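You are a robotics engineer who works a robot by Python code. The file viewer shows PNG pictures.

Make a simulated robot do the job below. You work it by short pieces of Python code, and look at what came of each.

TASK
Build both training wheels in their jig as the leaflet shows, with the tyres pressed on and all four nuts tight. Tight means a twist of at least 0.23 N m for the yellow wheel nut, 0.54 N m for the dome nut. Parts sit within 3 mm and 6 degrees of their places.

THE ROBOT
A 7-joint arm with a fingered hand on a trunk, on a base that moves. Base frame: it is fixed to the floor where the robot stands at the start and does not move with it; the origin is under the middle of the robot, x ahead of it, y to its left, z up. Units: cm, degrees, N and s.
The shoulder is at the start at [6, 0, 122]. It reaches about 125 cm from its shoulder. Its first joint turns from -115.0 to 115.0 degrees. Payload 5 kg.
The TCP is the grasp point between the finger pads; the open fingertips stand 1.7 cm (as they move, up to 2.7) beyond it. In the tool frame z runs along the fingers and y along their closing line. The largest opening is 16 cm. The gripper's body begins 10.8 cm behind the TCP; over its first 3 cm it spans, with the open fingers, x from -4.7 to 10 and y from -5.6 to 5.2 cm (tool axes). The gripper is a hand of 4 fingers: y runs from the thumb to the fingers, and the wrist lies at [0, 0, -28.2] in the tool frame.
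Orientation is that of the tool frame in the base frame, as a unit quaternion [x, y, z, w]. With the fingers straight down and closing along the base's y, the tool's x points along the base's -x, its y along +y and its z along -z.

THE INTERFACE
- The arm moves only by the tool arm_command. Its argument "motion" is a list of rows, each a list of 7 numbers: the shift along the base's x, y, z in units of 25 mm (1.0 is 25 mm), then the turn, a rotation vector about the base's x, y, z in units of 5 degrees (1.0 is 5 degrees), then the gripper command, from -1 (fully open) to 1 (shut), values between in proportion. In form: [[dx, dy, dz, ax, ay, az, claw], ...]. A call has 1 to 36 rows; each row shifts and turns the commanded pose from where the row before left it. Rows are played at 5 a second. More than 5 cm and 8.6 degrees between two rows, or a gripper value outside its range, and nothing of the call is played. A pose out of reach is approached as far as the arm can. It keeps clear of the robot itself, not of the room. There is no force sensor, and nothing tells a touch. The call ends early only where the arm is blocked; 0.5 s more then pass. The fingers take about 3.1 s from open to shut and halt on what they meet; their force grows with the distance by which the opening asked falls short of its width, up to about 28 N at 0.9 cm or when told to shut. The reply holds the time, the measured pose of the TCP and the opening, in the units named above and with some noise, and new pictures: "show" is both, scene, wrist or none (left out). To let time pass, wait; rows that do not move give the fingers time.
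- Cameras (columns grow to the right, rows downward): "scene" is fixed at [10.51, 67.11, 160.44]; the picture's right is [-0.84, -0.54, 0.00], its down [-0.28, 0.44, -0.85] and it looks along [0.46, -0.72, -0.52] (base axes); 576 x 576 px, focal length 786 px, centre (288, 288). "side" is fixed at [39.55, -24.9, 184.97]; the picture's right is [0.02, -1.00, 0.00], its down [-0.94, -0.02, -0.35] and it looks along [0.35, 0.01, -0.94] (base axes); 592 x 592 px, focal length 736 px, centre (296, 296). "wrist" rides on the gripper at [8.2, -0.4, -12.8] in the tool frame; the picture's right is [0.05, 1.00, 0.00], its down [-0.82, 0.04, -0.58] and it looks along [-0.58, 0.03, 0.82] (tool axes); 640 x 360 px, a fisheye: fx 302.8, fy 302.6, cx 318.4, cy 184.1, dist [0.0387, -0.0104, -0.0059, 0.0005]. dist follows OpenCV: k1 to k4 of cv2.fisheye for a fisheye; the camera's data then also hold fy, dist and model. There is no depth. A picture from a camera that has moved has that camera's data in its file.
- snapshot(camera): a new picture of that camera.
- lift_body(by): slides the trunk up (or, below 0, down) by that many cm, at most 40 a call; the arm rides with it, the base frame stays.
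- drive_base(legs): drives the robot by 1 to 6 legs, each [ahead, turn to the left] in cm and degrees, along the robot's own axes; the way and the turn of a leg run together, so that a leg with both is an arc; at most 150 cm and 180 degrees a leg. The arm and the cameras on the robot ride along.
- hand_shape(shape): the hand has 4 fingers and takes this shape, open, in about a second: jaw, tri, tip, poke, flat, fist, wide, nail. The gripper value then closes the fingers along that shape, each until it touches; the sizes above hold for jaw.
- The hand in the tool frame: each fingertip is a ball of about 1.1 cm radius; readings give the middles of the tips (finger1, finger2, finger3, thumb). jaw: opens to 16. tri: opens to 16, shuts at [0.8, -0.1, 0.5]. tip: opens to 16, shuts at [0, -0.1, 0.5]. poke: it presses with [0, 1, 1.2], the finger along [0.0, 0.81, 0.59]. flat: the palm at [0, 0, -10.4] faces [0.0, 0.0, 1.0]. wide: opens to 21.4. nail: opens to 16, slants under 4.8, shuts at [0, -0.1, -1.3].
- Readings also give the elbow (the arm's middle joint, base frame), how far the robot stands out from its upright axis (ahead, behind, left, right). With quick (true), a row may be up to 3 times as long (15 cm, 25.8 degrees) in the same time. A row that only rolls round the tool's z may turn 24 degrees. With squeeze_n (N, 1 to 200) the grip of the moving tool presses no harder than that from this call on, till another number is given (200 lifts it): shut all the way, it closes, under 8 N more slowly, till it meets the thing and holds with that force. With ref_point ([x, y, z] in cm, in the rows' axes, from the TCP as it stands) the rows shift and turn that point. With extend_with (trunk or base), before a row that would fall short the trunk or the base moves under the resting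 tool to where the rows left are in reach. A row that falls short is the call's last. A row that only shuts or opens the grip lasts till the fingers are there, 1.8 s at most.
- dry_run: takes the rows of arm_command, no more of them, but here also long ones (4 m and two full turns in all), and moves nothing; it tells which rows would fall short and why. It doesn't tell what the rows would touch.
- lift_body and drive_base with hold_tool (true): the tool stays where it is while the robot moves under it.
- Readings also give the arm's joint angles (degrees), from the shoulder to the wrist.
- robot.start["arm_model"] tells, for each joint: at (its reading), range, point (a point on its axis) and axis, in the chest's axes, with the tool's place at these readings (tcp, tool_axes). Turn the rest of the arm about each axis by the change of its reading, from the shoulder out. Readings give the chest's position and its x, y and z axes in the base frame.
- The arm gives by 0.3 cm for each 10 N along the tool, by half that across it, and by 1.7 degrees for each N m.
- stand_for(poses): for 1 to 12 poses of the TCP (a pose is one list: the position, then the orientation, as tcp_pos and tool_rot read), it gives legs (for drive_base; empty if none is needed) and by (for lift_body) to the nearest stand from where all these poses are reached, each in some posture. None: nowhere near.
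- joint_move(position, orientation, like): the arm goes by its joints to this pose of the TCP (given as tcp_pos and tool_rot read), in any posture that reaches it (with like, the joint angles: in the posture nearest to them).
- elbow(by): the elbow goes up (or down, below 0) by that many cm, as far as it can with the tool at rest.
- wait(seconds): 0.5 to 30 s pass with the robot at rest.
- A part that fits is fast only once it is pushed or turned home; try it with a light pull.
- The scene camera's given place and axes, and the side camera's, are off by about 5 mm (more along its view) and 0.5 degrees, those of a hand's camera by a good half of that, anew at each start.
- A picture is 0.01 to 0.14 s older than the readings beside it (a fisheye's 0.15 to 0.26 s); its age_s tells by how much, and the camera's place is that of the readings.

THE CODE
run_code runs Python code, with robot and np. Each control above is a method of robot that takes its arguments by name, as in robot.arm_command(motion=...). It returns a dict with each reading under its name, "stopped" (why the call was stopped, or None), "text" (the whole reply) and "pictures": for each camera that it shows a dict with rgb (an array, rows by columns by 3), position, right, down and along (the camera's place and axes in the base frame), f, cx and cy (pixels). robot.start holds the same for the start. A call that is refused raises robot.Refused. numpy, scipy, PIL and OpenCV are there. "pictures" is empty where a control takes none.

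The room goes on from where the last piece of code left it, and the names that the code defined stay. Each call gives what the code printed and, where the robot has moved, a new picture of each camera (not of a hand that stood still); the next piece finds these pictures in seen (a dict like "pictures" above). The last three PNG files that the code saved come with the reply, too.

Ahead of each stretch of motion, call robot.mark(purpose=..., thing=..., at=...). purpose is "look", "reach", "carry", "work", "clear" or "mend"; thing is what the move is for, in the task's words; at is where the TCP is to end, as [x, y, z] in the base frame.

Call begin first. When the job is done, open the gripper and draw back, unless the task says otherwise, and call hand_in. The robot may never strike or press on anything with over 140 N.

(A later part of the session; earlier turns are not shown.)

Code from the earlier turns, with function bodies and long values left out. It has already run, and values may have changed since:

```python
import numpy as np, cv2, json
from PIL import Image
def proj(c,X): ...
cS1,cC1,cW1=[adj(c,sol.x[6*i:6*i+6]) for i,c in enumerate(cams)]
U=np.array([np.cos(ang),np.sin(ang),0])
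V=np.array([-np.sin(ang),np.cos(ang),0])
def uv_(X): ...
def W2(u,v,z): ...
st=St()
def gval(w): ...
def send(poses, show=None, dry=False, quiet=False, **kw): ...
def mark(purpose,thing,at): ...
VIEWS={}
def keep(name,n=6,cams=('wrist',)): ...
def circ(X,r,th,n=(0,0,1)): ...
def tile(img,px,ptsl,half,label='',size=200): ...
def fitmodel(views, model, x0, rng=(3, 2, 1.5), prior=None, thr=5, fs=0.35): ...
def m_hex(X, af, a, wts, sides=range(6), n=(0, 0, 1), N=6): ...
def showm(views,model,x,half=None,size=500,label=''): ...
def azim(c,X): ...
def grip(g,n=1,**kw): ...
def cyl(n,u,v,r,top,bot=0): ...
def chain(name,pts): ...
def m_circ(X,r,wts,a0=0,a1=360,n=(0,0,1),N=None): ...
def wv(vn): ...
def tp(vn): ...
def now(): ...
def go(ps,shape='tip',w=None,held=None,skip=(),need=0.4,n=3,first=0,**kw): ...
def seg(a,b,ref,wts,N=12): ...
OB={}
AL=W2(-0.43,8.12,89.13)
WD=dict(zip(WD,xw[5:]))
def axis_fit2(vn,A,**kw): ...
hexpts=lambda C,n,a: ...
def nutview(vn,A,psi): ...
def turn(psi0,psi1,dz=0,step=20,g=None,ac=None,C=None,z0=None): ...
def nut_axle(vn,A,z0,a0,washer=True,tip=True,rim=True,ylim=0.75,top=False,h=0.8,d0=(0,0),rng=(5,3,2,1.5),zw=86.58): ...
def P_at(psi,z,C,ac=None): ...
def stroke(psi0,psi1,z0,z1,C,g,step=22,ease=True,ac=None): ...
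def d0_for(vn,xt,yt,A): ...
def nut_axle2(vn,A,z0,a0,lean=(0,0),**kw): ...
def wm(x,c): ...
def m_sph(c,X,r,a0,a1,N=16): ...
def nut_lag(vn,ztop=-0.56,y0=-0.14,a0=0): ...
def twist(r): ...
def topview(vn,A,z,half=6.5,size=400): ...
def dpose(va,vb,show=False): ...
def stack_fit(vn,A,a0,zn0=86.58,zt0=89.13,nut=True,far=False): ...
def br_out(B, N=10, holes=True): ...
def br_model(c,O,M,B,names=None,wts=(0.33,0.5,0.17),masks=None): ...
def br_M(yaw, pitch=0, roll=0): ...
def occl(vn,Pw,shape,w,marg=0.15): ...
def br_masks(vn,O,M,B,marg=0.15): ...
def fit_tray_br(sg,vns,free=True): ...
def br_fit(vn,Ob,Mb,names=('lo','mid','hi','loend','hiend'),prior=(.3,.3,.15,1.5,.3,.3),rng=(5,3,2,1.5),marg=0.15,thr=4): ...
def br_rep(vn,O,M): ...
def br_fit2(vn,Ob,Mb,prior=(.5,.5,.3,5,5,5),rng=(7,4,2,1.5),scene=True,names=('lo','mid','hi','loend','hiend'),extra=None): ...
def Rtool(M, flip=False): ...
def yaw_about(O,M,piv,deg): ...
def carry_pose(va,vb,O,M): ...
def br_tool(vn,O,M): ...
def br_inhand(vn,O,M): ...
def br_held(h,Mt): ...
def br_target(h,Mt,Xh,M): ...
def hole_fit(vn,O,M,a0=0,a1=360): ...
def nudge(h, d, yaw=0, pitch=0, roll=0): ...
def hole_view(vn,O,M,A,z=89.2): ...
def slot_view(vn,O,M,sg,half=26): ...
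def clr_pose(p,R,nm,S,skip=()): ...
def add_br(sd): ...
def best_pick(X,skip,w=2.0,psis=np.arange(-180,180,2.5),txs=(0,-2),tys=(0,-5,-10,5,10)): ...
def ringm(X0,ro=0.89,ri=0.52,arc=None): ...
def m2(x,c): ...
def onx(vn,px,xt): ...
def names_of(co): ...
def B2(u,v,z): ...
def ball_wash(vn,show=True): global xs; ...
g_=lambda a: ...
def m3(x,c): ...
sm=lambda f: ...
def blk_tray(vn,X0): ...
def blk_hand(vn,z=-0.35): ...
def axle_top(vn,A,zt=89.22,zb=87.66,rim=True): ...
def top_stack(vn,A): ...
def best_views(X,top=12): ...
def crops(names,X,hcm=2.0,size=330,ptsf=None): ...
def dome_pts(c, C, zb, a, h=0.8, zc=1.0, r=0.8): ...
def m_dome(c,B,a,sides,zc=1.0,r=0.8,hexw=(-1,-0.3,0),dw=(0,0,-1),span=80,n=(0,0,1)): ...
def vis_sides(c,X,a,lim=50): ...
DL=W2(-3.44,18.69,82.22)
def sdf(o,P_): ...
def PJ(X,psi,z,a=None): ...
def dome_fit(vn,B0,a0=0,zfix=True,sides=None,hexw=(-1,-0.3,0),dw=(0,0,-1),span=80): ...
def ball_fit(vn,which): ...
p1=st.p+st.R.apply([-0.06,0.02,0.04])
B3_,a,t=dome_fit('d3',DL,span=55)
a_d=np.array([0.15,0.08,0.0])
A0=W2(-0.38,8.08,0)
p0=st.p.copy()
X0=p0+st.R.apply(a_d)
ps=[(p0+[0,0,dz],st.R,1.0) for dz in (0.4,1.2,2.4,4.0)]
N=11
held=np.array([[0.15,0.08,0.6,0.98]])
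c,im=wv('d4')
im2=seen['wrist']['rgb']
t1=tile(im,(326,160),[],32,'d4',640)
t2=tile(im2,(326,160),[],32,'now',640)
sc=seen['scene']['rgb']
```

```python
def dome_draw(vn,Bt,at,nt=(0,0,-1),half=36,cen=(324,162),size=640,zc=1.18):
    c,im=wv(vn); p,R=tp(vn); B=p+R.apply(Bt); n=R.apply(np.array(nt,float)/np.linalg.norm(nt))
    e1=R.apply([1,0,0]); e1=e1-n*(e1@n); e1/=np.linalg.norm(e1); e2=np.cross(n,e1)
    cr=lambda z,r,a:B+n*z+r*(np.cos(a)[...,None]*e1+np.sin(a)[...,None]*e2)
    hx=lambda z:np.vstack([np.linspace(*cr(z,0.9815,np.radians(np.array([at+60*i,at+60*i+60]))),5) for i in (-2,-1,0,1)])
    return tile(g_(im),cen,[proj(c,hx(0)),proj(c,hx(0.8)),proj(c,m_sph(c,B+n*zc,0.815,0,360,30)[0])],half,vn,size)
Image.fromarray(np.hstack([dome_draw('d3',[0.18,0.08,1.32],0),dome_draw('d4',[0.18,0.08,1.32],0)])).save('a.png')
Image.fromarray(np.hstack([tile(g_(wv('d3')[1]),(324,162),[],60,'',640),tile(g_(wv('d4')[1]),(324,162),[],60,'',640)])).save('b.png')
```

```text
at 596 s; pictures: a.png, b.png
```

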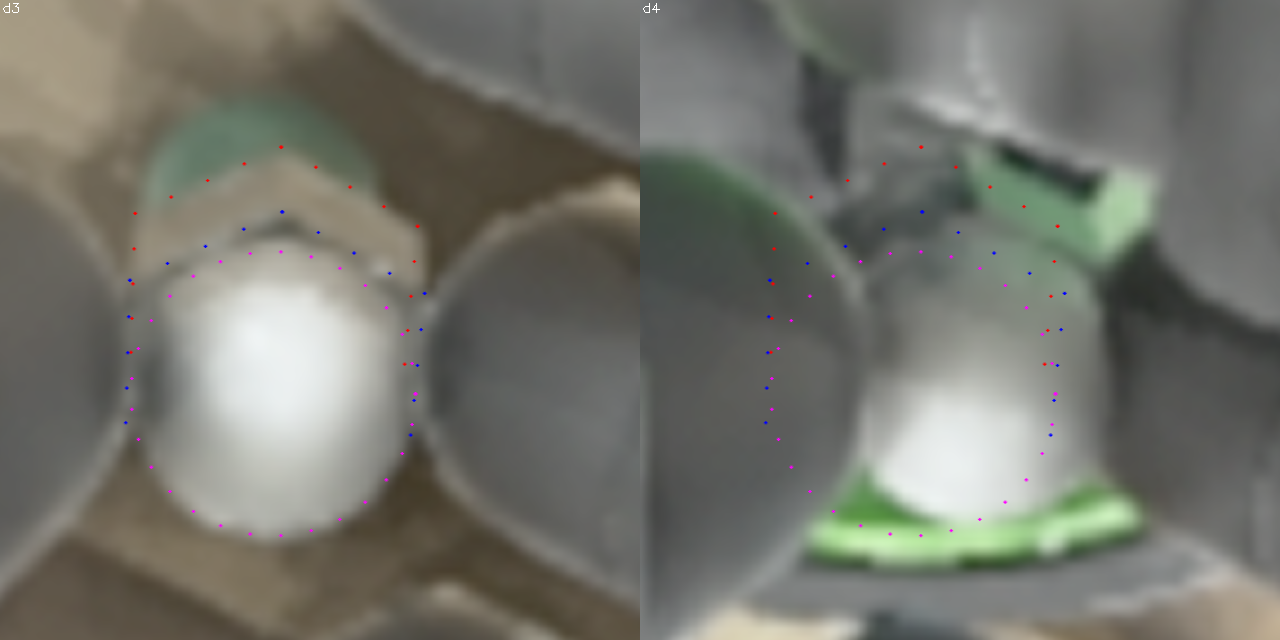

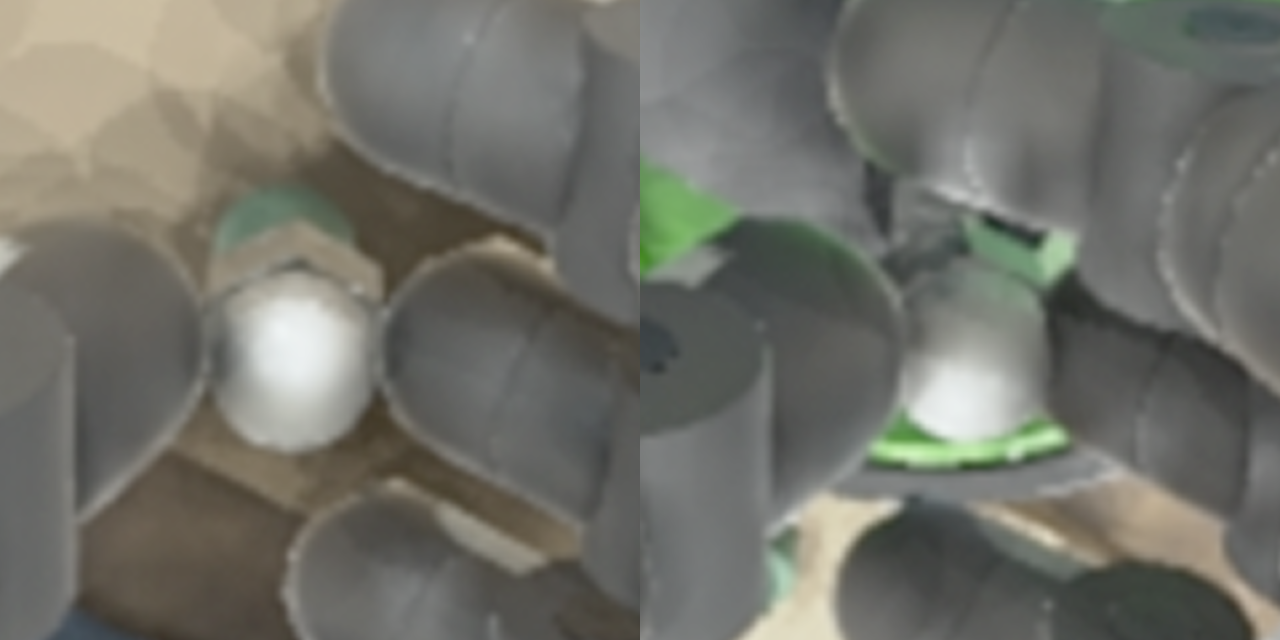

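```python
keep('d4s',10,('wrist','scene','side'))
c,im=wv('d4s'); p,R=tp('d4s')
T2=lambda x,y:np.array([324+(x-320)/8.889,162+(y-320)/8.889])
def nutpts(x):
    B=p+R.apply(x[:3]); n=R.apply(np.array([x[3],x[4],-1])/np.linalg.norm([x[3],x[4],1])); e1=R.apply([1,0,0]); e1=e1-n*(e1@n); e1/=np.linalg.norm(e1); e2=np.cross(n,e1)
    cr=lambda z,r,a:B+n*z+r*(np.cos(np.radians(a))*e1+np.sin(np.radians(a))*e2)
    return B,n,cr
def m(x,c):
    B,n,cr=nutpts(x); a=x[5]; out=[]
    for (z,a0,a1,w_) in ((0,0,-60,(0,-1,0)),):
        A_,B_=cr(z,0.9815,a+a0),cr(z,0.9815,a+a1); out.append(seg(A_+(B_-A_)*0.35,A_+(B_-A_)*0.85,B-A_,w_,6))
    A_,B_=cr(0,0.9815,a+60),cr(0,0.9815,a); out.append(seg(A_+(B_-A_)*0.05,A_+(B_-A_)*0.35,B-A_,(.3,.4,.3),4))
    A_,B_=cr(0.1,0.9815,a-60),cr(0.7,0.9815,a-60); out.append(seg(A_,B_,B-A_,(.3,.4,.3),4))
    A_,B_=cr(0.1,0.9815,a),cr(0.7,0.9815,a); out.append(seg(A_,B_,cr(0.1,0.9815,a+60)-A_,(0,1,0),4))
    P_,T_,C_,_=m_sph(c,B+n*1.18,0.815,45,135,14); out.append((P_,T_,C_,(0,0,-1)))
    P_,T_,C_,_=m_sph(c,B+n*1.18,0.815,-20,25,6); out.append((P_,T_,C_,(-.3,-.4,-.3)))
    return out
ts=[]
for x0 in ([0.18,0.37,1.4,0,0,0],[-0.2,0.37,2.0,0,0,0]):
    x=fitmodel([(c,im)],m,x0,prior=[1,1,1,.3,.3,15],rng=(2.5,1.5,1.2),thr=2)
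    ts+=showm([(c,g_(im))],m,x,half=32,size=600)
Image.fromarray(np.hstack(ts)).save('a.png')
sc=VIEWS['d4s']['scene']['rgb']; ft=np.array(st.last['fingertips']); pts=[]
for f_,r_ in zip(ft,(1.02,1.02,1.02,1.22)): pts.append(proj(cC1,m_sph(cC1,p+R.apply(f_+[0.1,0.04,0]),r_,0,360,24)[0]))
d1=proj(cC1,m_sph(cC1,p+R.apply([0.18,0.37,1.4-1.18]),0.815,0,360,24)[0]); d2=proj(cC1,m_sph(cC1,p+R.apply([-0.2,0.37,2.0-1.18]),0.815,0,360,24)[0])
Image.fromarray(np.hstack([tile(g_(sc),(250,334),[],24,'scene',640),tile(g_(sc),(250,334),[np.vstack(pts),d1,d2],24,'scene',640)])).save('b.png')
```

```text
fit n 36 mad 0.18 inl 0.97 x [-0.121, 0.374, 2.041, -0.087, 0.095, 0.52] sd [0.104, 0.035, 0.234, 0.066, 0.036, 1.433]
fit n 36 mad 0.18 inl 0.97 x [-0.129, 0.374, 2.06, -0.092, 0.097, 0.511] sd [0.103, 0.034, 0.231, 0.066, 0.036, 1.401]
at 596 s; pictures: a.png, b.png
```

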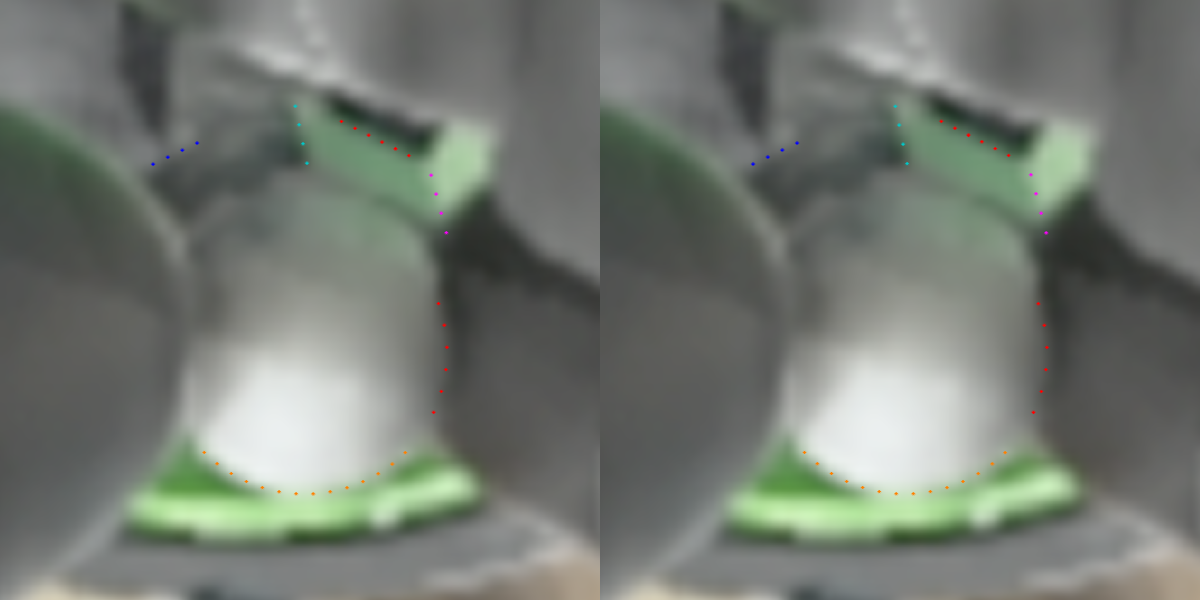

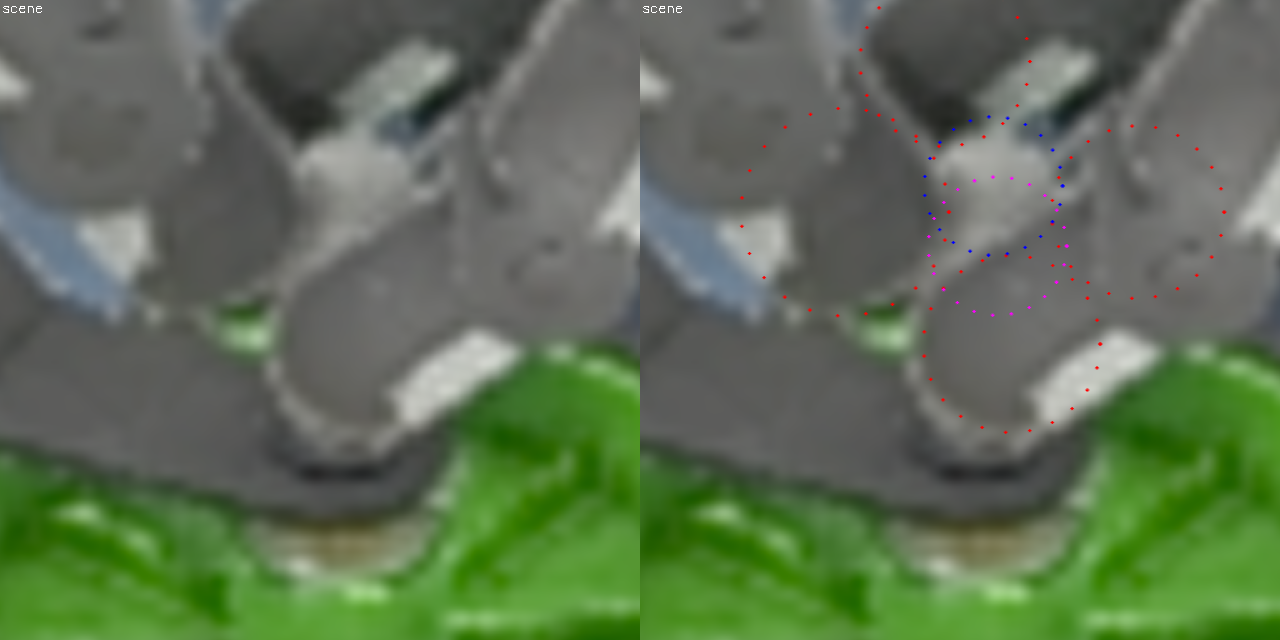

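```python
tp_,t0=axle_top('d0',AL); print(uv_(tp_))
tp2,t1=axle_top('swL9',AL); print(uv_(tp2))
Image.fromarray(np.hstack([t0,t1])).save('a.png')
```

```text
fit n 48 mad 0.19 inl 0.96 x [0.021, -0.035, 0.092, 0.091, 0.072] sd [0.03, 0.044, 0.091, 0.022, 0.031]
[-0.41  8.08 89.31]
fit n 44 mad 0.28 inl 0.91 x [-0.003, -0.113, -0.038, 0.069, -0.039] sd [0.034, 0.016, 0.049, 0.03, 0.017]
[-0.43  8.01 89.18]
at 596 s; pictures: a.png
```

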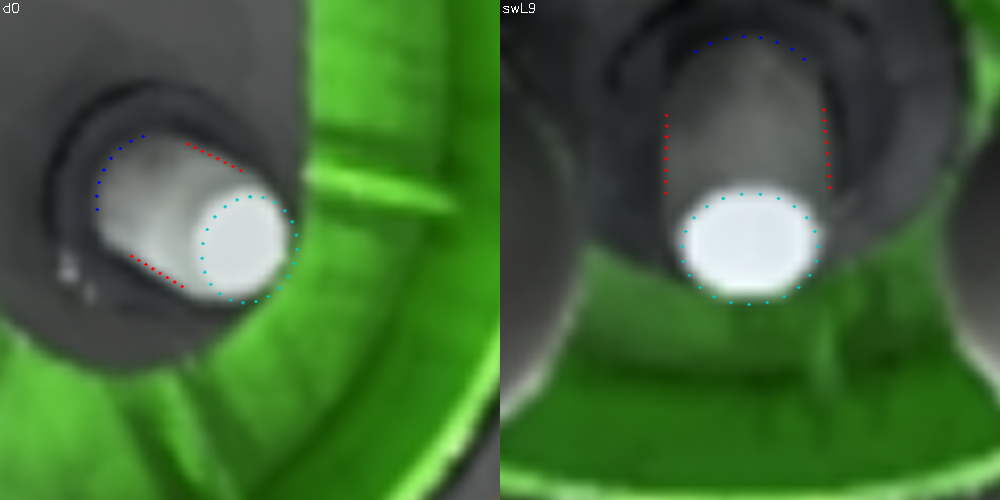

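```python
print(WD)
def occl2(vn,Pw,marg=0.25):
    # occlusion by the fingers as they stand (jaw), from the tip readings
    d=VIEWS[vn]['r']; 
    if d['shape']!='jaw': return occl(vn,Pw,d['shape'],d['width'],marg)
    p,R=tp(vn); c=wv(vn)[0]; S=[]
    for i,f_ in enumerate(d['fingertips']):
        if i<3:
            w=2*(f_[1]-1.05); S+=chain('f',[(f_[0],3.5,-10.8,1.5),(f_[0],5+w/4.6,-5,1.5),(f_[0],w/2+2.6-0.1*w,-1.6,1.45),(f_[0],f_[1],f_[2],1.1)])
        else:
            w=2*(-f_[1]-1.3); S+=chain('t',[(0,-3.2,-10.8,1.6),(0,-5.3-w/4.6,-5,1.8),(0,-w/2-2.4+0.055*w,-1.6,1.7),(0,f_[1],f_[2],1.25)])
    S=np.array([s[1] for s in S]); C=p+R.apply(S[:,:3]+[0.1,0,0]); r=S[:,3]
    dd=Pw-c['pos']; L=np.linalg.norm(dd,axis=1); dd=dd/L[:,None]; t=(C-c['pos'])@dd.T
    dist=np.sqrt(np.maximum(np.sum((C-c['pos'])**2,1)[:,None]-t**2,0)); q=proj(c,Pw)
    return ((dist<r[:,None]+marg)&(t<L[None]+2)).any(0)|(q[:,0]<6)|(q[:,0]>633)|(q[:,1]<5)|(q[:,1]>354)
def br_occ(c,A,Pw):
    q=proj(c,Pw); bad=np.zeros(len(q),bool)
    for ua,za,ub,zb in ((-1.5,87.66,4.5,87.66),(4.5,87.66,8.6,91.7),(8.6,91.7,14.3,91.7)):
        ol=np.array([A*[1,1,0]+u_*U+v_*V+[0,0,z_-dz] for (u_,z_) in ((ua,za),((ua+ub)/2,(za+zb)/2),(ub,zb)) for v_ in (-1.5,1.5) for dz in (0,0.3)])
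        hull=cv2.convexHull(proj(c,ol).astype(np.float32)); bad|=np.array([cv2.pointPolygonTest(hull,(float(a),float(b)),True)>-5 for a,b in q])
    return bad
ZR=86.38-WD['dt']
def rim_fit(vn,A,zsd=0.05,tilt=False,extra=None):
    c,im=wv(vn); p,R=tp(vn); az=azim(c,A); zc=0.5*(p[2]+VIEWS[vn]['cmd'][2])
    P0=A*[1,1,0]+[0,0,ZR]
    def arcs(C,n): return [m_circ(C,WD['ri'],(0,1,0),az-85,az+85,n,N=40),m_circ(C,WD['rt']+0.06,(0,-1,0),az+110,az+250,n,N=40)]
    ks=[]
    for a in arcs(P0,(0,0,1)):
        k=~(occl2(vn,a[0])|br_occ(c,A,a[0]))
        q=proj(c,a[0]); k&=np.linalg.norm(q-proj(c,p+R.apply([0.1,0.2,0.3])),axis=1)>18.5
        ks.append(k)
    def m(x,c):
        n=np.array([0,0,1.])+x[3]*U+x[4]*V
        return [(a[0][k],a[1][k],a[2][k],a[3]) for a,k in zip(arcs(P0+x[0]*U+x[1]*V+[0,0,x[2]],n),ks) if k.sum()]
    ts=0.05 if tilt else 1e-4
    x=fitmodel([(c,im)],m,[0,0,p[2]-zc,0,0],prior=[.4,.4,zsd,ts,ts],rng=(5,3,1.5),thr=4)
    return P0+x[0]*U+x[1]*V+[0,0,x[2]],showm([(c,im)],m,x,size=420,label=vn)[0]
def tip_fit(vn,X):
    c,im=wv(vn)
    def m(x,c): return [m_circ(X+x[0]*U+x[1]*V,x[2],(-.3,-.4,-.3),0,360,N=24)]
    x=fitmodel([(c,im)],m,[0,0,0.39],prior=[.4,.4,.03],rng=(5,3,1.5),thr=4); return X+x[0]*U+x[1]*V
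ts=[]
for vn in ['swL9','d0','d4s']:
    C,t=rim_fit(vn,AL); ts.append(t); print(vn,'rim',uv_(C))
    if vn!='d4s': T=tip_fit(vn,C+[0,0,89.22-ZR]); print('  tip-rim',uv_(T)-uv_(C))
Image.fromarray(np.hstack(ts)).save('a.png')
p,R=tp('d4s'); print('tip in tool',R.inv().apply(C+[0,0,89.22-ZR]-p))
```

```text
{'rt': np.float64(5.086355744910772), 'dt': np.float64(0.43601482164338246), 'rb': np.float64(5.536086361694153), 'db': np.float64(3.2632364175394213), 'ri': np.float64(4.903543592115485), 'rh': np.float64(0.804240551565034), 'ro': np.float64(1.2685032572374582)}
fit n 39 mad 0.14 inl 0.90 x [0.055, -0.155, -0.067, 0.0, -0.0] sd [0.014, 0.01, 0.02, 0.0, 0.0]
swL9 rim [-0.37  7.96 85.88]
fit n 24 mad 0.09 inl 1.00 x [-0.032, 0.029, 0.386] sd [0.008, 0.007, 0.005]
  tip-rim [-0.03  0.03  3.28]
fit n 54 mad 0.14 inl 0.94 x [0.12, 0.049, 0.159, 0.0, 0.0] sd [0.013, 0.011, 0.022, 0.0, 0.0]
d0 rim [-0.31  8.17 86.1 ]
fit n 23 mad 0.16 inl 0.96 x [-0.018, 0.026, 0.381] sd [0.012, 0.01, 0.008]
  tip-rim [-0.02  0.03  3.28]
fit n 27 mad 0.08 inl 0.96 x [0.05, -0.173, 0.051, 0.0, -0.0] sd [0.014, 0.01, 0.043, 0.0, 0.0]
d4s rim [-0.38  7.95 85.99]
tip in tool [0.32 0.14 2.18]
at 596 s; pictures: a.png
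```

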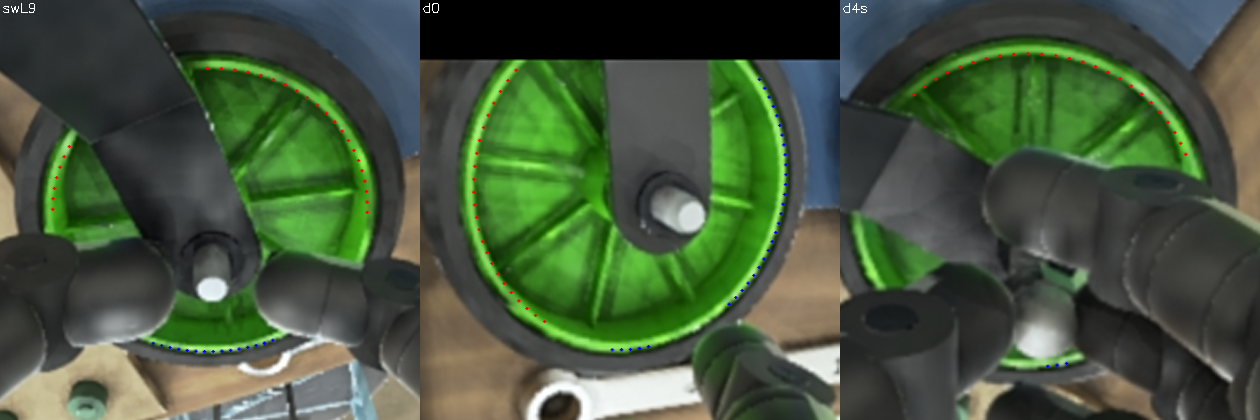

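```python
e=st.R.apply([0.15,-0.23,0.3]); p1=st.p+e
send([(st.p+e*[0.7,0.7,0.4],st.R,1.0)]+[(p1,st.R,1.0)]*3,show='wrist')
keep('d5',8,('wrist','scene')); C,t=rim_fit('d5',AL); p,R=tp('d5'); print('tip in tool',R.inv().apply(C+[0,0,89.22-ZR]-p),st.last['fingertips'])
def nut_in_hand(vn,x0,zs=0.01):
    c,im=wv(vn); p,R=tp(vn)
    def npts(x):
        B=p+R.apply(x[:3]); n=R.apply(np.array([x[3],x[4],-1])/np.linalg.norm([x[3],x[4],1])); e1=R.apply([1,0,0]); e1=e1-n*(e1@n); e1/=np.linalg.norm(e1); e2=np.cross(n,e1)
        return B,n,(lambda z,r,a:B+n*z+r*(np.cos(np.radians(a))*e1+np.sin(np.radians(a))*e2))
    def m(x,c):
        B,n,cr=npts(x); a=x[5]; out=[]
        A_,B_=cr(0,0.9815,a),cr(0,0.9815,a-60); out.append(seg(A_+(B_-A_)*0.35,A_+(B_-A_)*0.85,B-A_,(0,-1,0),6))
        A_,B_=cr(0,0.9815,a+60),cr(0,0.9815,a); out.append(seg(A_+(B_-A_)*0.05,A_+(B_-A_)*0.35,B-A_,(.3,.4,.3),4))
        A_,B_=cr(0.1,0.9815,a-60),cr(0.7,0.9815,a-60); out.append(seg(A_,B_,B-A_,(.3,.4,.3),4))
        A_,B_=cr(0.1,0.9815,a),cr(0.7,0.9815,a); out.append(seg(A_,B_,cr(0.1,0.9815,a+60)-A_,(0,1,0),4))
        P_,T_,C_,_=m_sph(c,B+n*1.18,0.815,45,135,14); out.append((P_,T_,C_,(0,0,-1)))
        P_,T_,C_,_=m_sph(c,B+n*1.18,0.815,-20,25,6); out.append((P_,T_,C_,(-.3,-.4,-.3)))
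        return out
    x=fitmodel([(c,im)],m,x0,prior=[1,1,zs,.3,.3,15],rng=(2.5,1.5,1.2),thr=2)
    return x,showm([(c,g_(im))],m,x,half=32,size=420)[0]
x,t2=nut_in_hand('d5',[0.15,0.37,1.55,0,0.05,0]); x,t3=nut_in_hand('d5',[0.15,0.37,1.55,0,0.05,0],1)
Image.fromarray(np.hstack([t,t2,tile(g_(VIEWS['d5']['scene']['rgb']),(250,334),[],24,'scene',420)])).save('a.png')
```

```text
t 596.5 stop None bench [-0.11  8.25 91.17] err [ 0.    0.02 -0.03] rerr [ 0.03 -0.18  0.09] w 0.38 q [44.3, 45.3, 49.6, 129.0, -65.0, 36.8, -165.8] elbow [-23.86  -9.33 155.1 ]
fit n 26 mad 0.08 inl 0.92 x [0.105, -0.181, -0.01, -0.0, 0.0] sd [0.015, 0.01, 0.044, 0.0, 0.0]
tip in tool [0.16 0.35 1.96] [[2.97, 0.02, 0.33], [0.02, 2.03, 0.7], [-2.95, 0.25, 0.38], [-0.08, -1.44, 0.33]]
fit n 32 mad 0.25 inl 0.84 x [0.112, 0.34, 1.551, -0.012, 0.093, 0.636] sd [0.024, 0.041, 0.013, 0.025, 0.043, 1.337]
fit n 32 mad 0.16 inl 0.94 x [-0.054, 0.103, 2.291, -0.561, 0.464, -3.589] sd [0.106, 0.063, 0.145, 0.093, 0.078, 1.423]
at 597 s; pictures: scene, wrist, side, a.png
```

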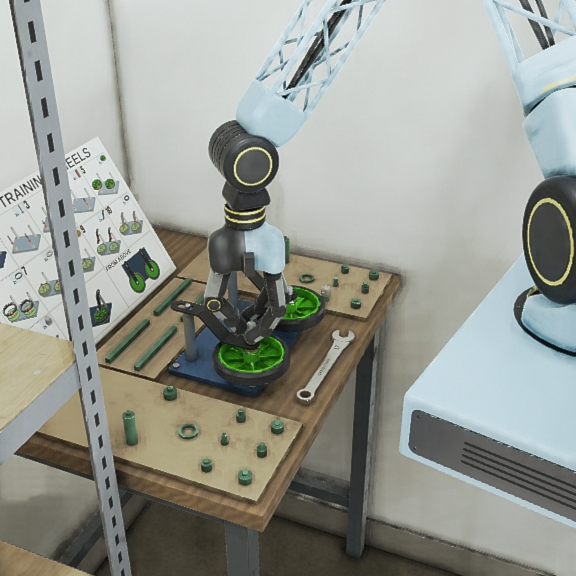

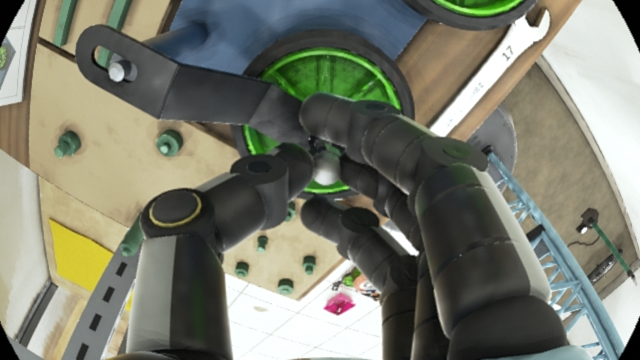

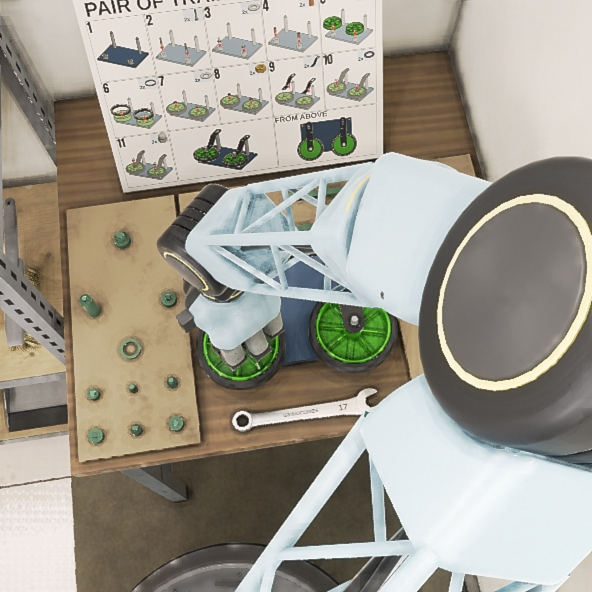

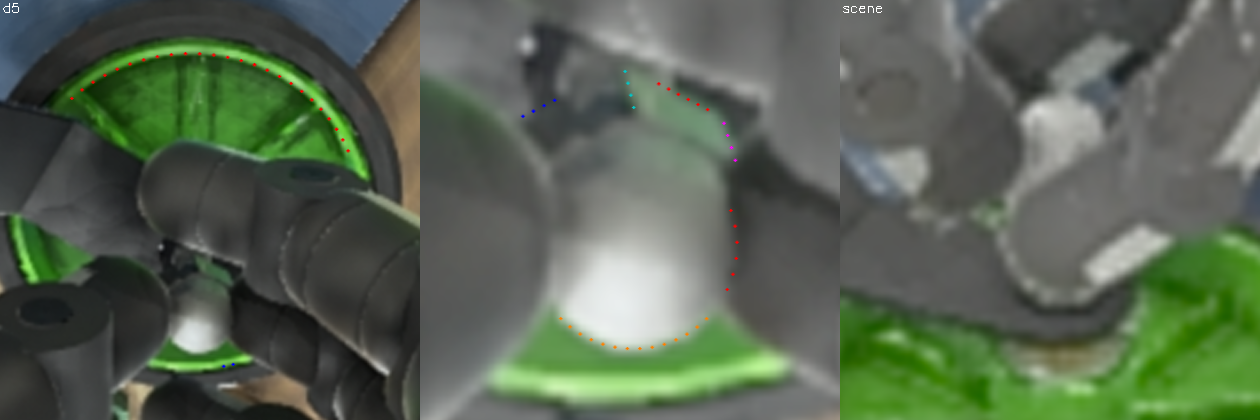

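```python
p0=st.p.copy(); ps=[(p0-[0,0,dz],st.R,1.0) for dz in (0.25,0.5,0.75,1.0,1.0,1.0)]
send(ps,show='wrist')
keep('d6',8,('wrist','scene')); C,t=rim_fit('d6',AL); p,R=tp('d6'); print('tip in tool',R.inv().apply(C+[0,0,89.22-ZR]-p),st.last['fingertips'])
x,t2=nut_in_hand('d6',[0.12,0.35,1.55,0,0.05,0])
Image.fromarray(np.hstack([t,t2,tile(g_(VIEWS['d6']['scene']['rgb']),(250,338),[],24,'scene',420)])).save('a.png')
```

```text
t 598.0 stop None bench [-0.09  8.27 90.23] err [0.02 0.04 0.03] rerr [ 0.08 -0.18  0.11] w 0.12 q [43.5, 46.1, 48.4, 128.8, -66.3, 36.1, -164.9] elbow [-23.1  -9.6 154.6]
fit n 22 mad 0.10 inl 0.95 x [0.072, -0.127, -0.011, 0.0, -0.0] sd [0.015, 0.014, 0.084, 0.0, 0.0]
tip in tool [0.1  0.38 1.02] [[3.04, -0.11, 0.39], [0.02, 1.85, 0.73], [-2.98, 0.02, 0.21], [-0.04, -0.86, 0.15]]
fit n 19 mad 0.16 inl 0.84 x [0.115, 0.445, 1.55, 0.036, -0.088, 4.836] sd [0.07, 0.114, 0.013, 0.058, 0.099, 6.156]
at 598 s; pictures: scene, wrist, side, a.png
```

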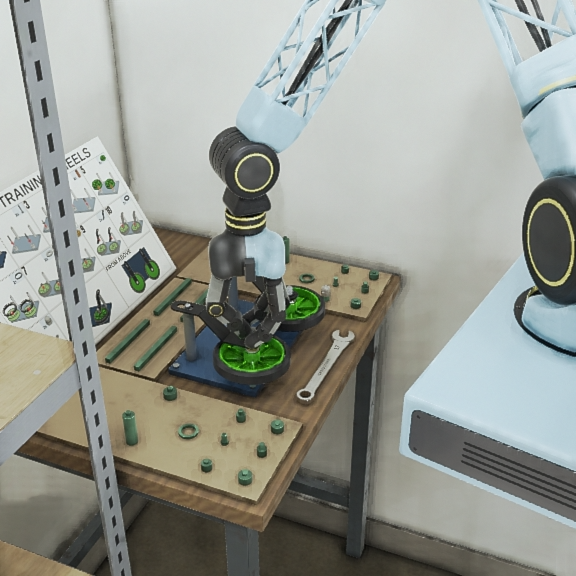

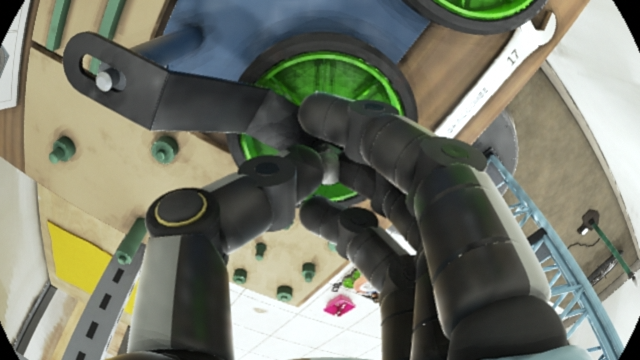

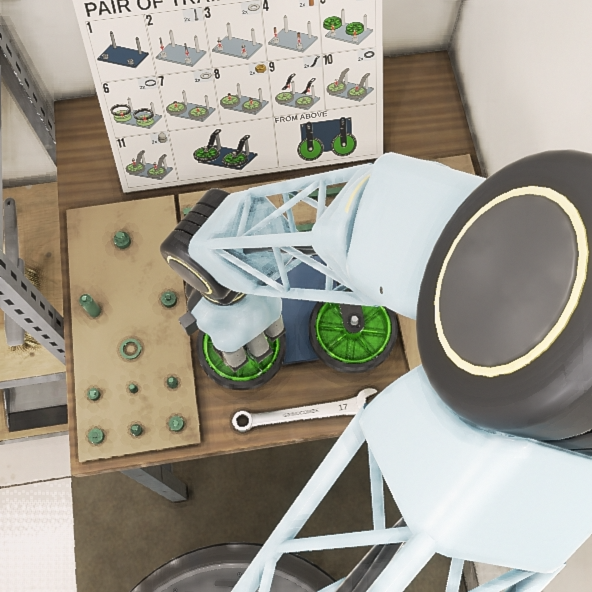

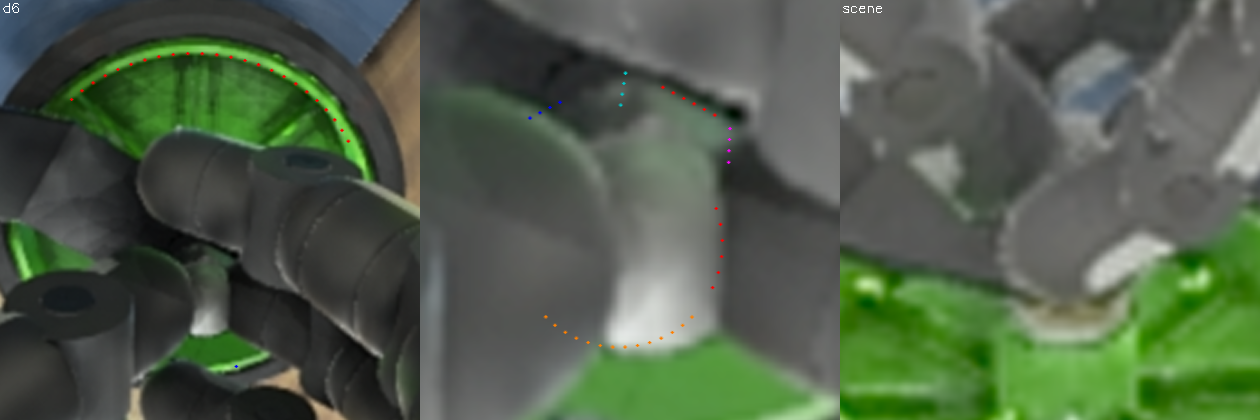

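```python
ts=[]
for vn in ('d4s','d5','d6'):
    c,im=wv(vn); ts.append(tile(g_(im),(326,160),[],32,vn,430))
ts2=[]
for vn in ('d4s','d5','d6'):
    c,im=wv(vn); p,R=tp(vn); C,_=rim_fit(vn,AL); th=np.linspace(0,6.28,24)
    ts2.append(tile(g_(im),(326,160),[proj(c,circ(C+[0,0,89.22-ZR],0.45,th)),proj(c,circ(C+[0,0,87.78-ZR],0.876,th)),proj(c,m_sph(c,C+[0,0,88.28+1.18-ZR],0.815,0,360,24)[0]),proj(c,m_sph(c,C+[0,0,87.78+1.18-ZR],0.815,0,360,24)[0])],32,vn,430))
Image.fromarray(np.vstack([np.hstack(ts),np.hstack(ts2)])).save('a.png')
keep('d6s',10,('wrist','scene','side'))
Image.fromarray(np.hstack([tile(g_(VIEWS['d6s']['scene']['rgb']),(250,340),[],30,'scene',640),tile(g_(VIEWS['d6s']['side']['rgb']),(240,338),[],30,'side',640)])).save('b.png')
```

```text
fit n 27 mad 0.08 inl 0.96 x [0.05, -0.173, 0.051, 0.0, -0.0] sd [0.014, 0.01, 0.043, 0.0, 0.0]
fit n 26 mad 0.08 inl 0.92 x [0.105, -0.181, -0.01, -0.0, 0.0] sd [0.015, 0.01, 0.044, 0.0, 0.0]
fit n 22 mad 0.10 inl 0.95 x [0.072, -0.127, -0.011, 0.0, -0.0] sd [0.015, 0.014, 0.084, 0.0, 0.0]
at 598 s; pictures: a.png, b.png
```

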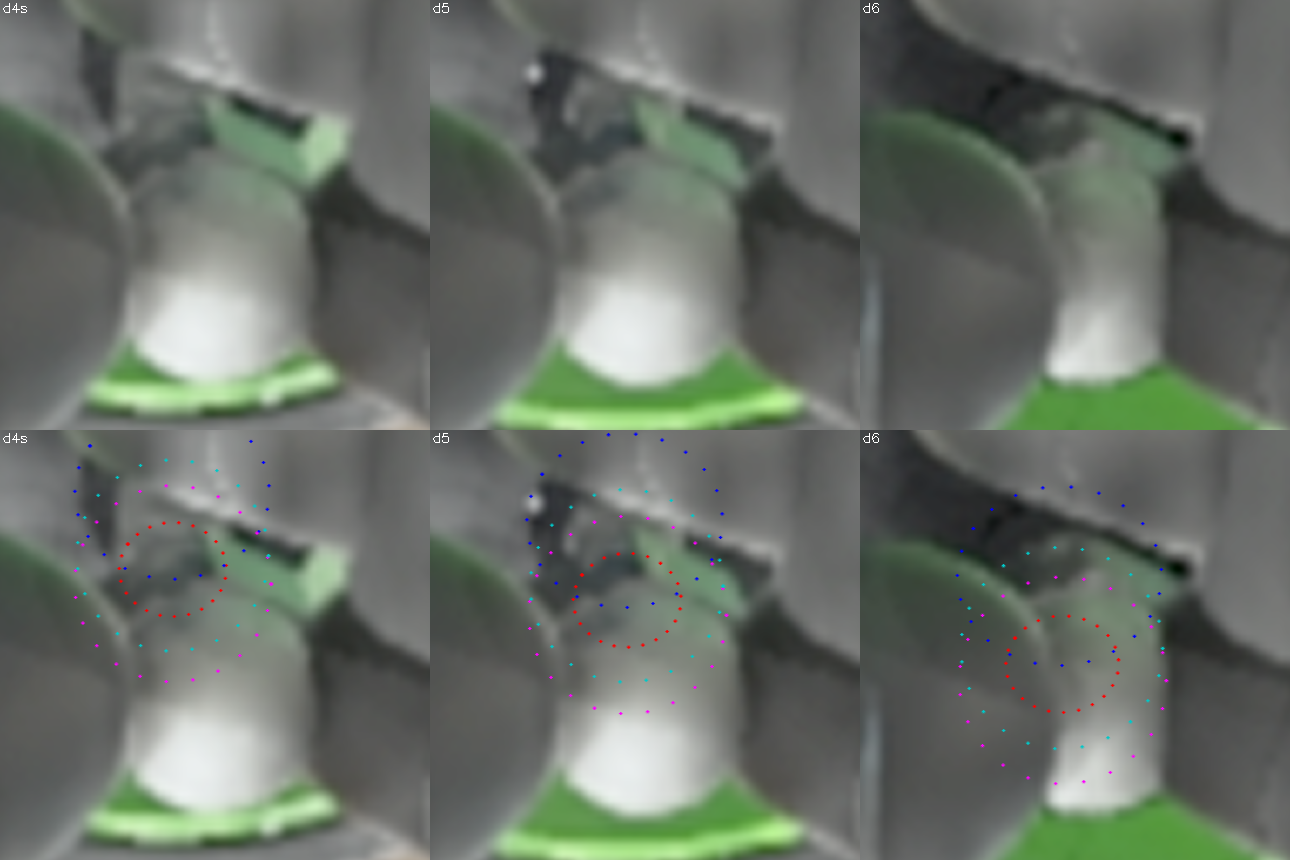

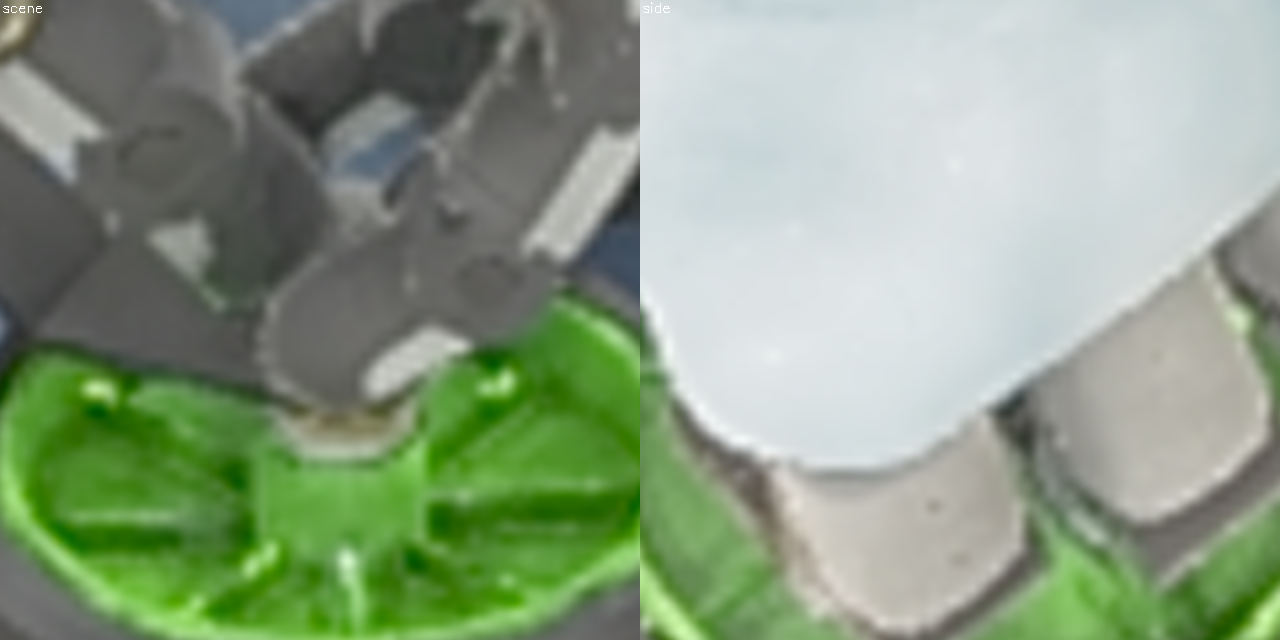

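```python
c,im=wv('d6s'); p,R=tp('d6s'); sc=VIEWS['d6s']['scene']['rgb']
out=[];ts=[]
for zt in (0.4,0.8,1.2):
    def m(x,c):
        P_,T_,C_,_=m_sph(c,p+R.apply([x[0],x[1],zt]),0.815,62,112,12); return [(P_,T_,C_,(0,0,-1))]
    x=fitmodel([(c,im)],m,[0.1-(zt-0.4)*0.62,0.5],prior=[1,1],rng=(2.5,1.5),thr=2)
    X=p+R.apply([x[0],x[1],zt]); out.append(proj(cC1,m_sph(cC1,X,0.815,0,360,30)[0])); print(zt,x,uv_(X))
    ts+=showm([(c,g_(im))],m,x,half=25,size=400)
ft=np.array(st.last['fingertips']); pts=[proj(cC1,m_sph(cC1,p+R.apply(f_+[0.1,0.04,0]),r_,0,360,24)[0]) for f_,r_ in zip(ft,(1.02,1.02,1.02,1.22))]
Image.fromarray(np.hstack([tile(g_(sc),(251,336),[],18,'scene',640),tile(g_(sc),(251,336),[np.vstack(pts)]+out,18,'scene',640)])).save('b.png')
Image.fromarray(np.hstack([ts[1],tile((255*(im/255.)**0.45).astype(np.uint8),(328,152),[],20,'',400),tile(im,(328,160),[],28,'',400)])).save('a.png')
```

```text
fit n 12 mad 0.19 inl 1.00 x [0.123, 0.596] sd [0.013, 0.037]
0.4 [0.12 0.6 ] [-0.54  7.86 89.83]
fit n 12 mad 0.21 inl 1.00 x [-0.161, 0.623] sd [0.015, 0.044]
0.8 [-0.16  0.62] [-0.7   8.1  89.43]
fit n 12 mad 0.23 inl 1.00 x [-0.442, 0.651] sd [0.016, 0.051]
1.2 [-0.44  0.65] [-0.87  8.33 89.03]
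at 598 s; pictures: b.png, a.png
```

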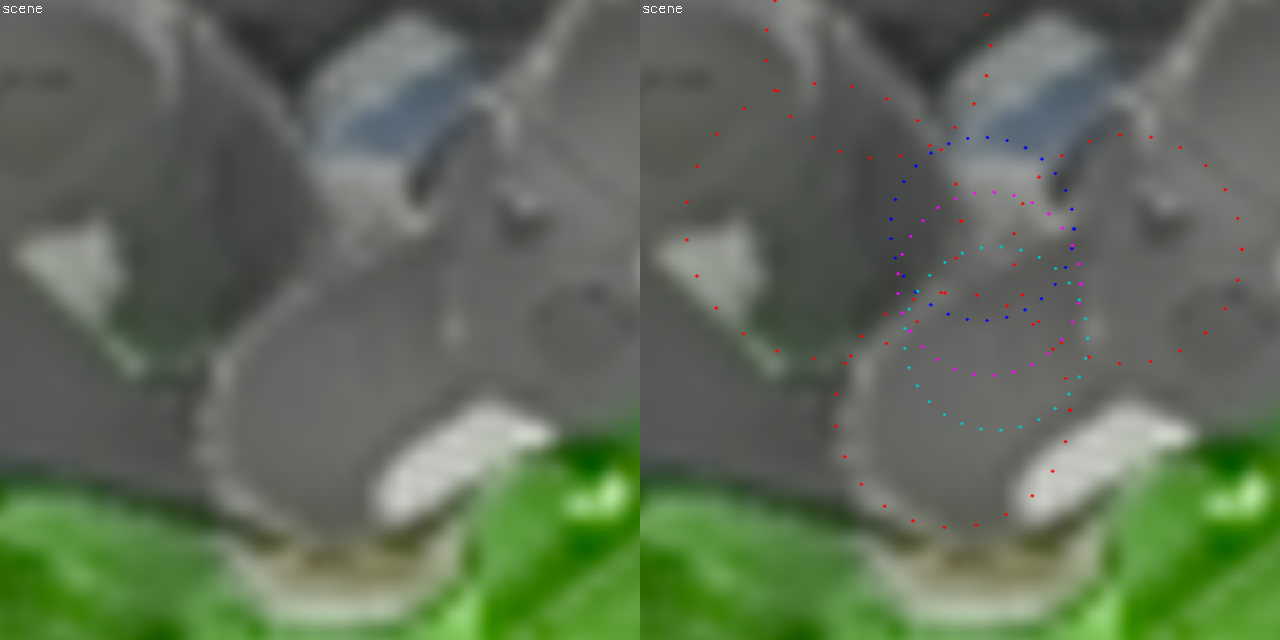

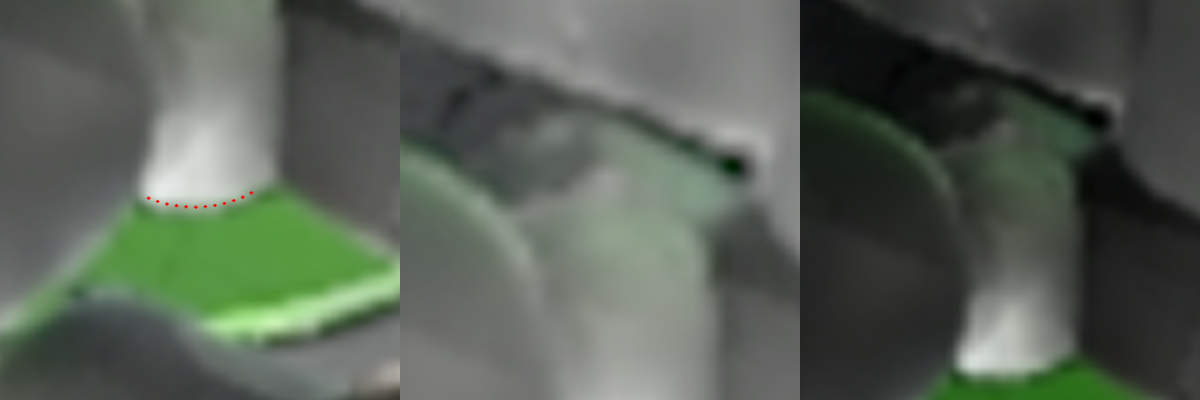

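```python
mark('work','left dome nut',st.p)
grip(gval(2.9),3,squeeze_n=200)
keep('d7',8,('wrist','scene')); C,t=rim_fit('d7',AL); p,R=tp('d7'); print('tip in tool',R.inv().apply(C+[0,0,89.22-ZR]-p),st.last['fingertips'])
c,im=wv('d7')
Image.fromarray(np.hstack([t,tile(g_(im),(326,160),[proj(c,m_sph(c,C+[0,0,88.28+1.18-ZR],0.815,0,360,24)[0])],32,'d7',420),tile(g_(VIEWS['d7']['scene']['rgb']),(250,338),[],24,'scene',420)])).save('a.png')
```

```text
t 599.8 stop None bench [-0.1   8.26 90.23] err [0.01 0.03 0.03] rerr [ 0.08 -0.18  0.1 ] w 3.01 q [43.5, 46.1, 48.4, 128.9, -66.4, 36.0, -164.9] elbow [-23.1  -9.6 154.6]
fit n 35 mad 0.11 inl 1.00 x [0.15, -0.03, 0.059, 0.0, -0.0] sd [0.013, 0.01, 0.022, 0.0, 0.0]
tip in tool [0.06 0.25 0.95] [[2.98, 2.49, 0.58], [0.02, 2.58, 0.7], [-3.08, 2.37, 0.57], [-0.02, -2.87, 0.41]]
at 600 s; pictures: scene, wrist, side, a.png
```

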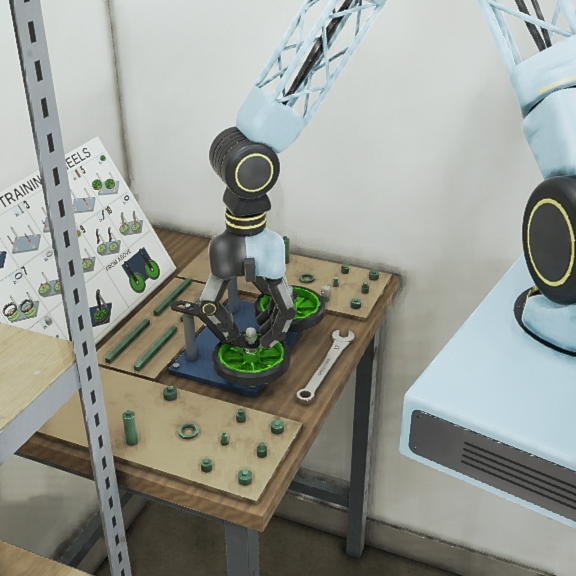

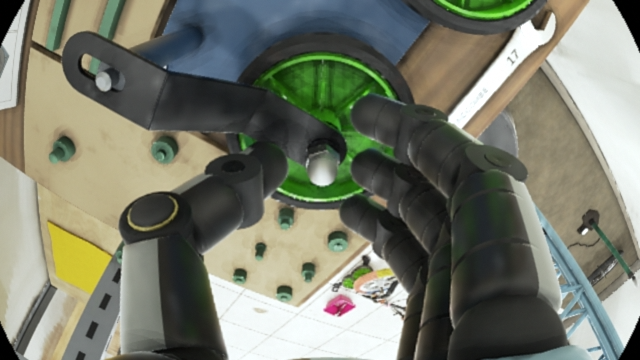

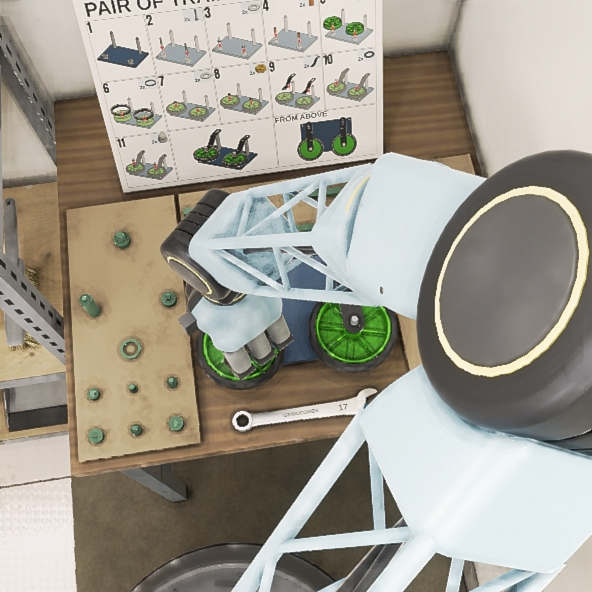

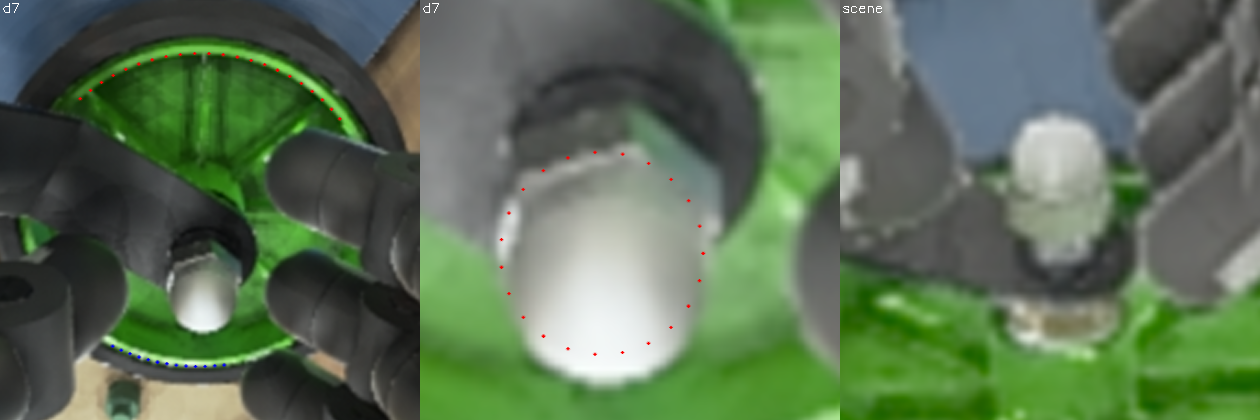

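```python
def dome_axle(vn,A,z0,a0,washer=True,show=True,lim=62,span=70,rng=(4,2.5,1.5),az_sd=15):
    c,im=wv(vn); C,_=rim_fit(vn,A); dz=C[2]-ZR; az=azim(c,C); sd_=vis_sides(c,C,a0,lim); n=np.array([0,0,1.])
    def m(x,c):
        P0=C*[1,1,0]+x[0]*U+x[1]*V+[0,0,dz]; B=P0+n*x[2]; o=[]
        o.append(m_hex(B,1.7,x[3],None,sd_,N=7)); o.append(m_hex(B+n*0.8,1.7,x[3],None,sd_,N=7))
        o+=m_dome(c,B,x[3],[],1.18,0.815,span=span)
        if washer: o.append(m_circ(P0+n*87.6,0.876,(0.3,0.4,0.3),az-45,az+45,N=10))
        return o
    x=fitmodel([(c,im)],m,[0,0,z0,a0],prior=[.04,.04,.4,az_sd],rng=rng,thr=2.5)
    p,R=tp(vn); B=C*[1,1,0]+x[0]*U+x[1]*V+[0,0,dz+x[2]]
    print(vn,'nut bottom %.2f corner %.1f'%(x[2],x[3]),'axle',uv_(B)[:2],'in tool',R.inv().apply(B-p))
    return x,B,showm([(c,g_(im))],m,x,half=30,size=420,label=vn)[0]
# hand x azimuth = psi+180
x,B,t=dome_axle('d7',AL,88.7,300-360-14)
sc=VIEWS['d7']['scene']['rgb']; A_=AL*[1,1,0]+0.1*U
th=np.linspace(0,6.28,24)
t2=tile(g_(sc),(250,338),[proj(cC1,m_sph(cC1,A_+[0,0,x[2]+1.18],0.815,0,360,24)[0]),proj(cC1,circ(A_+[0,0,x[2]],0.9,th)),proj(cC1,circ(A_+[0,0,87.78],0.876,th))],20,'scene',420)
Image.fromarray(np.hstack([t,t2,tile(g_(sc),(250,338),[],20,'scene',420)])).save('a.png')
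```

```text
fit n 35 mad 0.11 inl 1.00 x [0.15, -0.03, 0.059, 0.0, -0.0] sd [0.013, 0.01, 0.022, 0.0, 0.0]
fit n 52 mad 0.25 inl 0.75 x [-0.087, 0.048, 88.498, -69.985] sd [0.012, 0.01, 0.025, 1.863]
d7 nut bottom 88.50 corner -70.0 axle [-0.37  8.14] in tool [-0.03  0.3   1.67]
at 600 s; pictures: a.png
```

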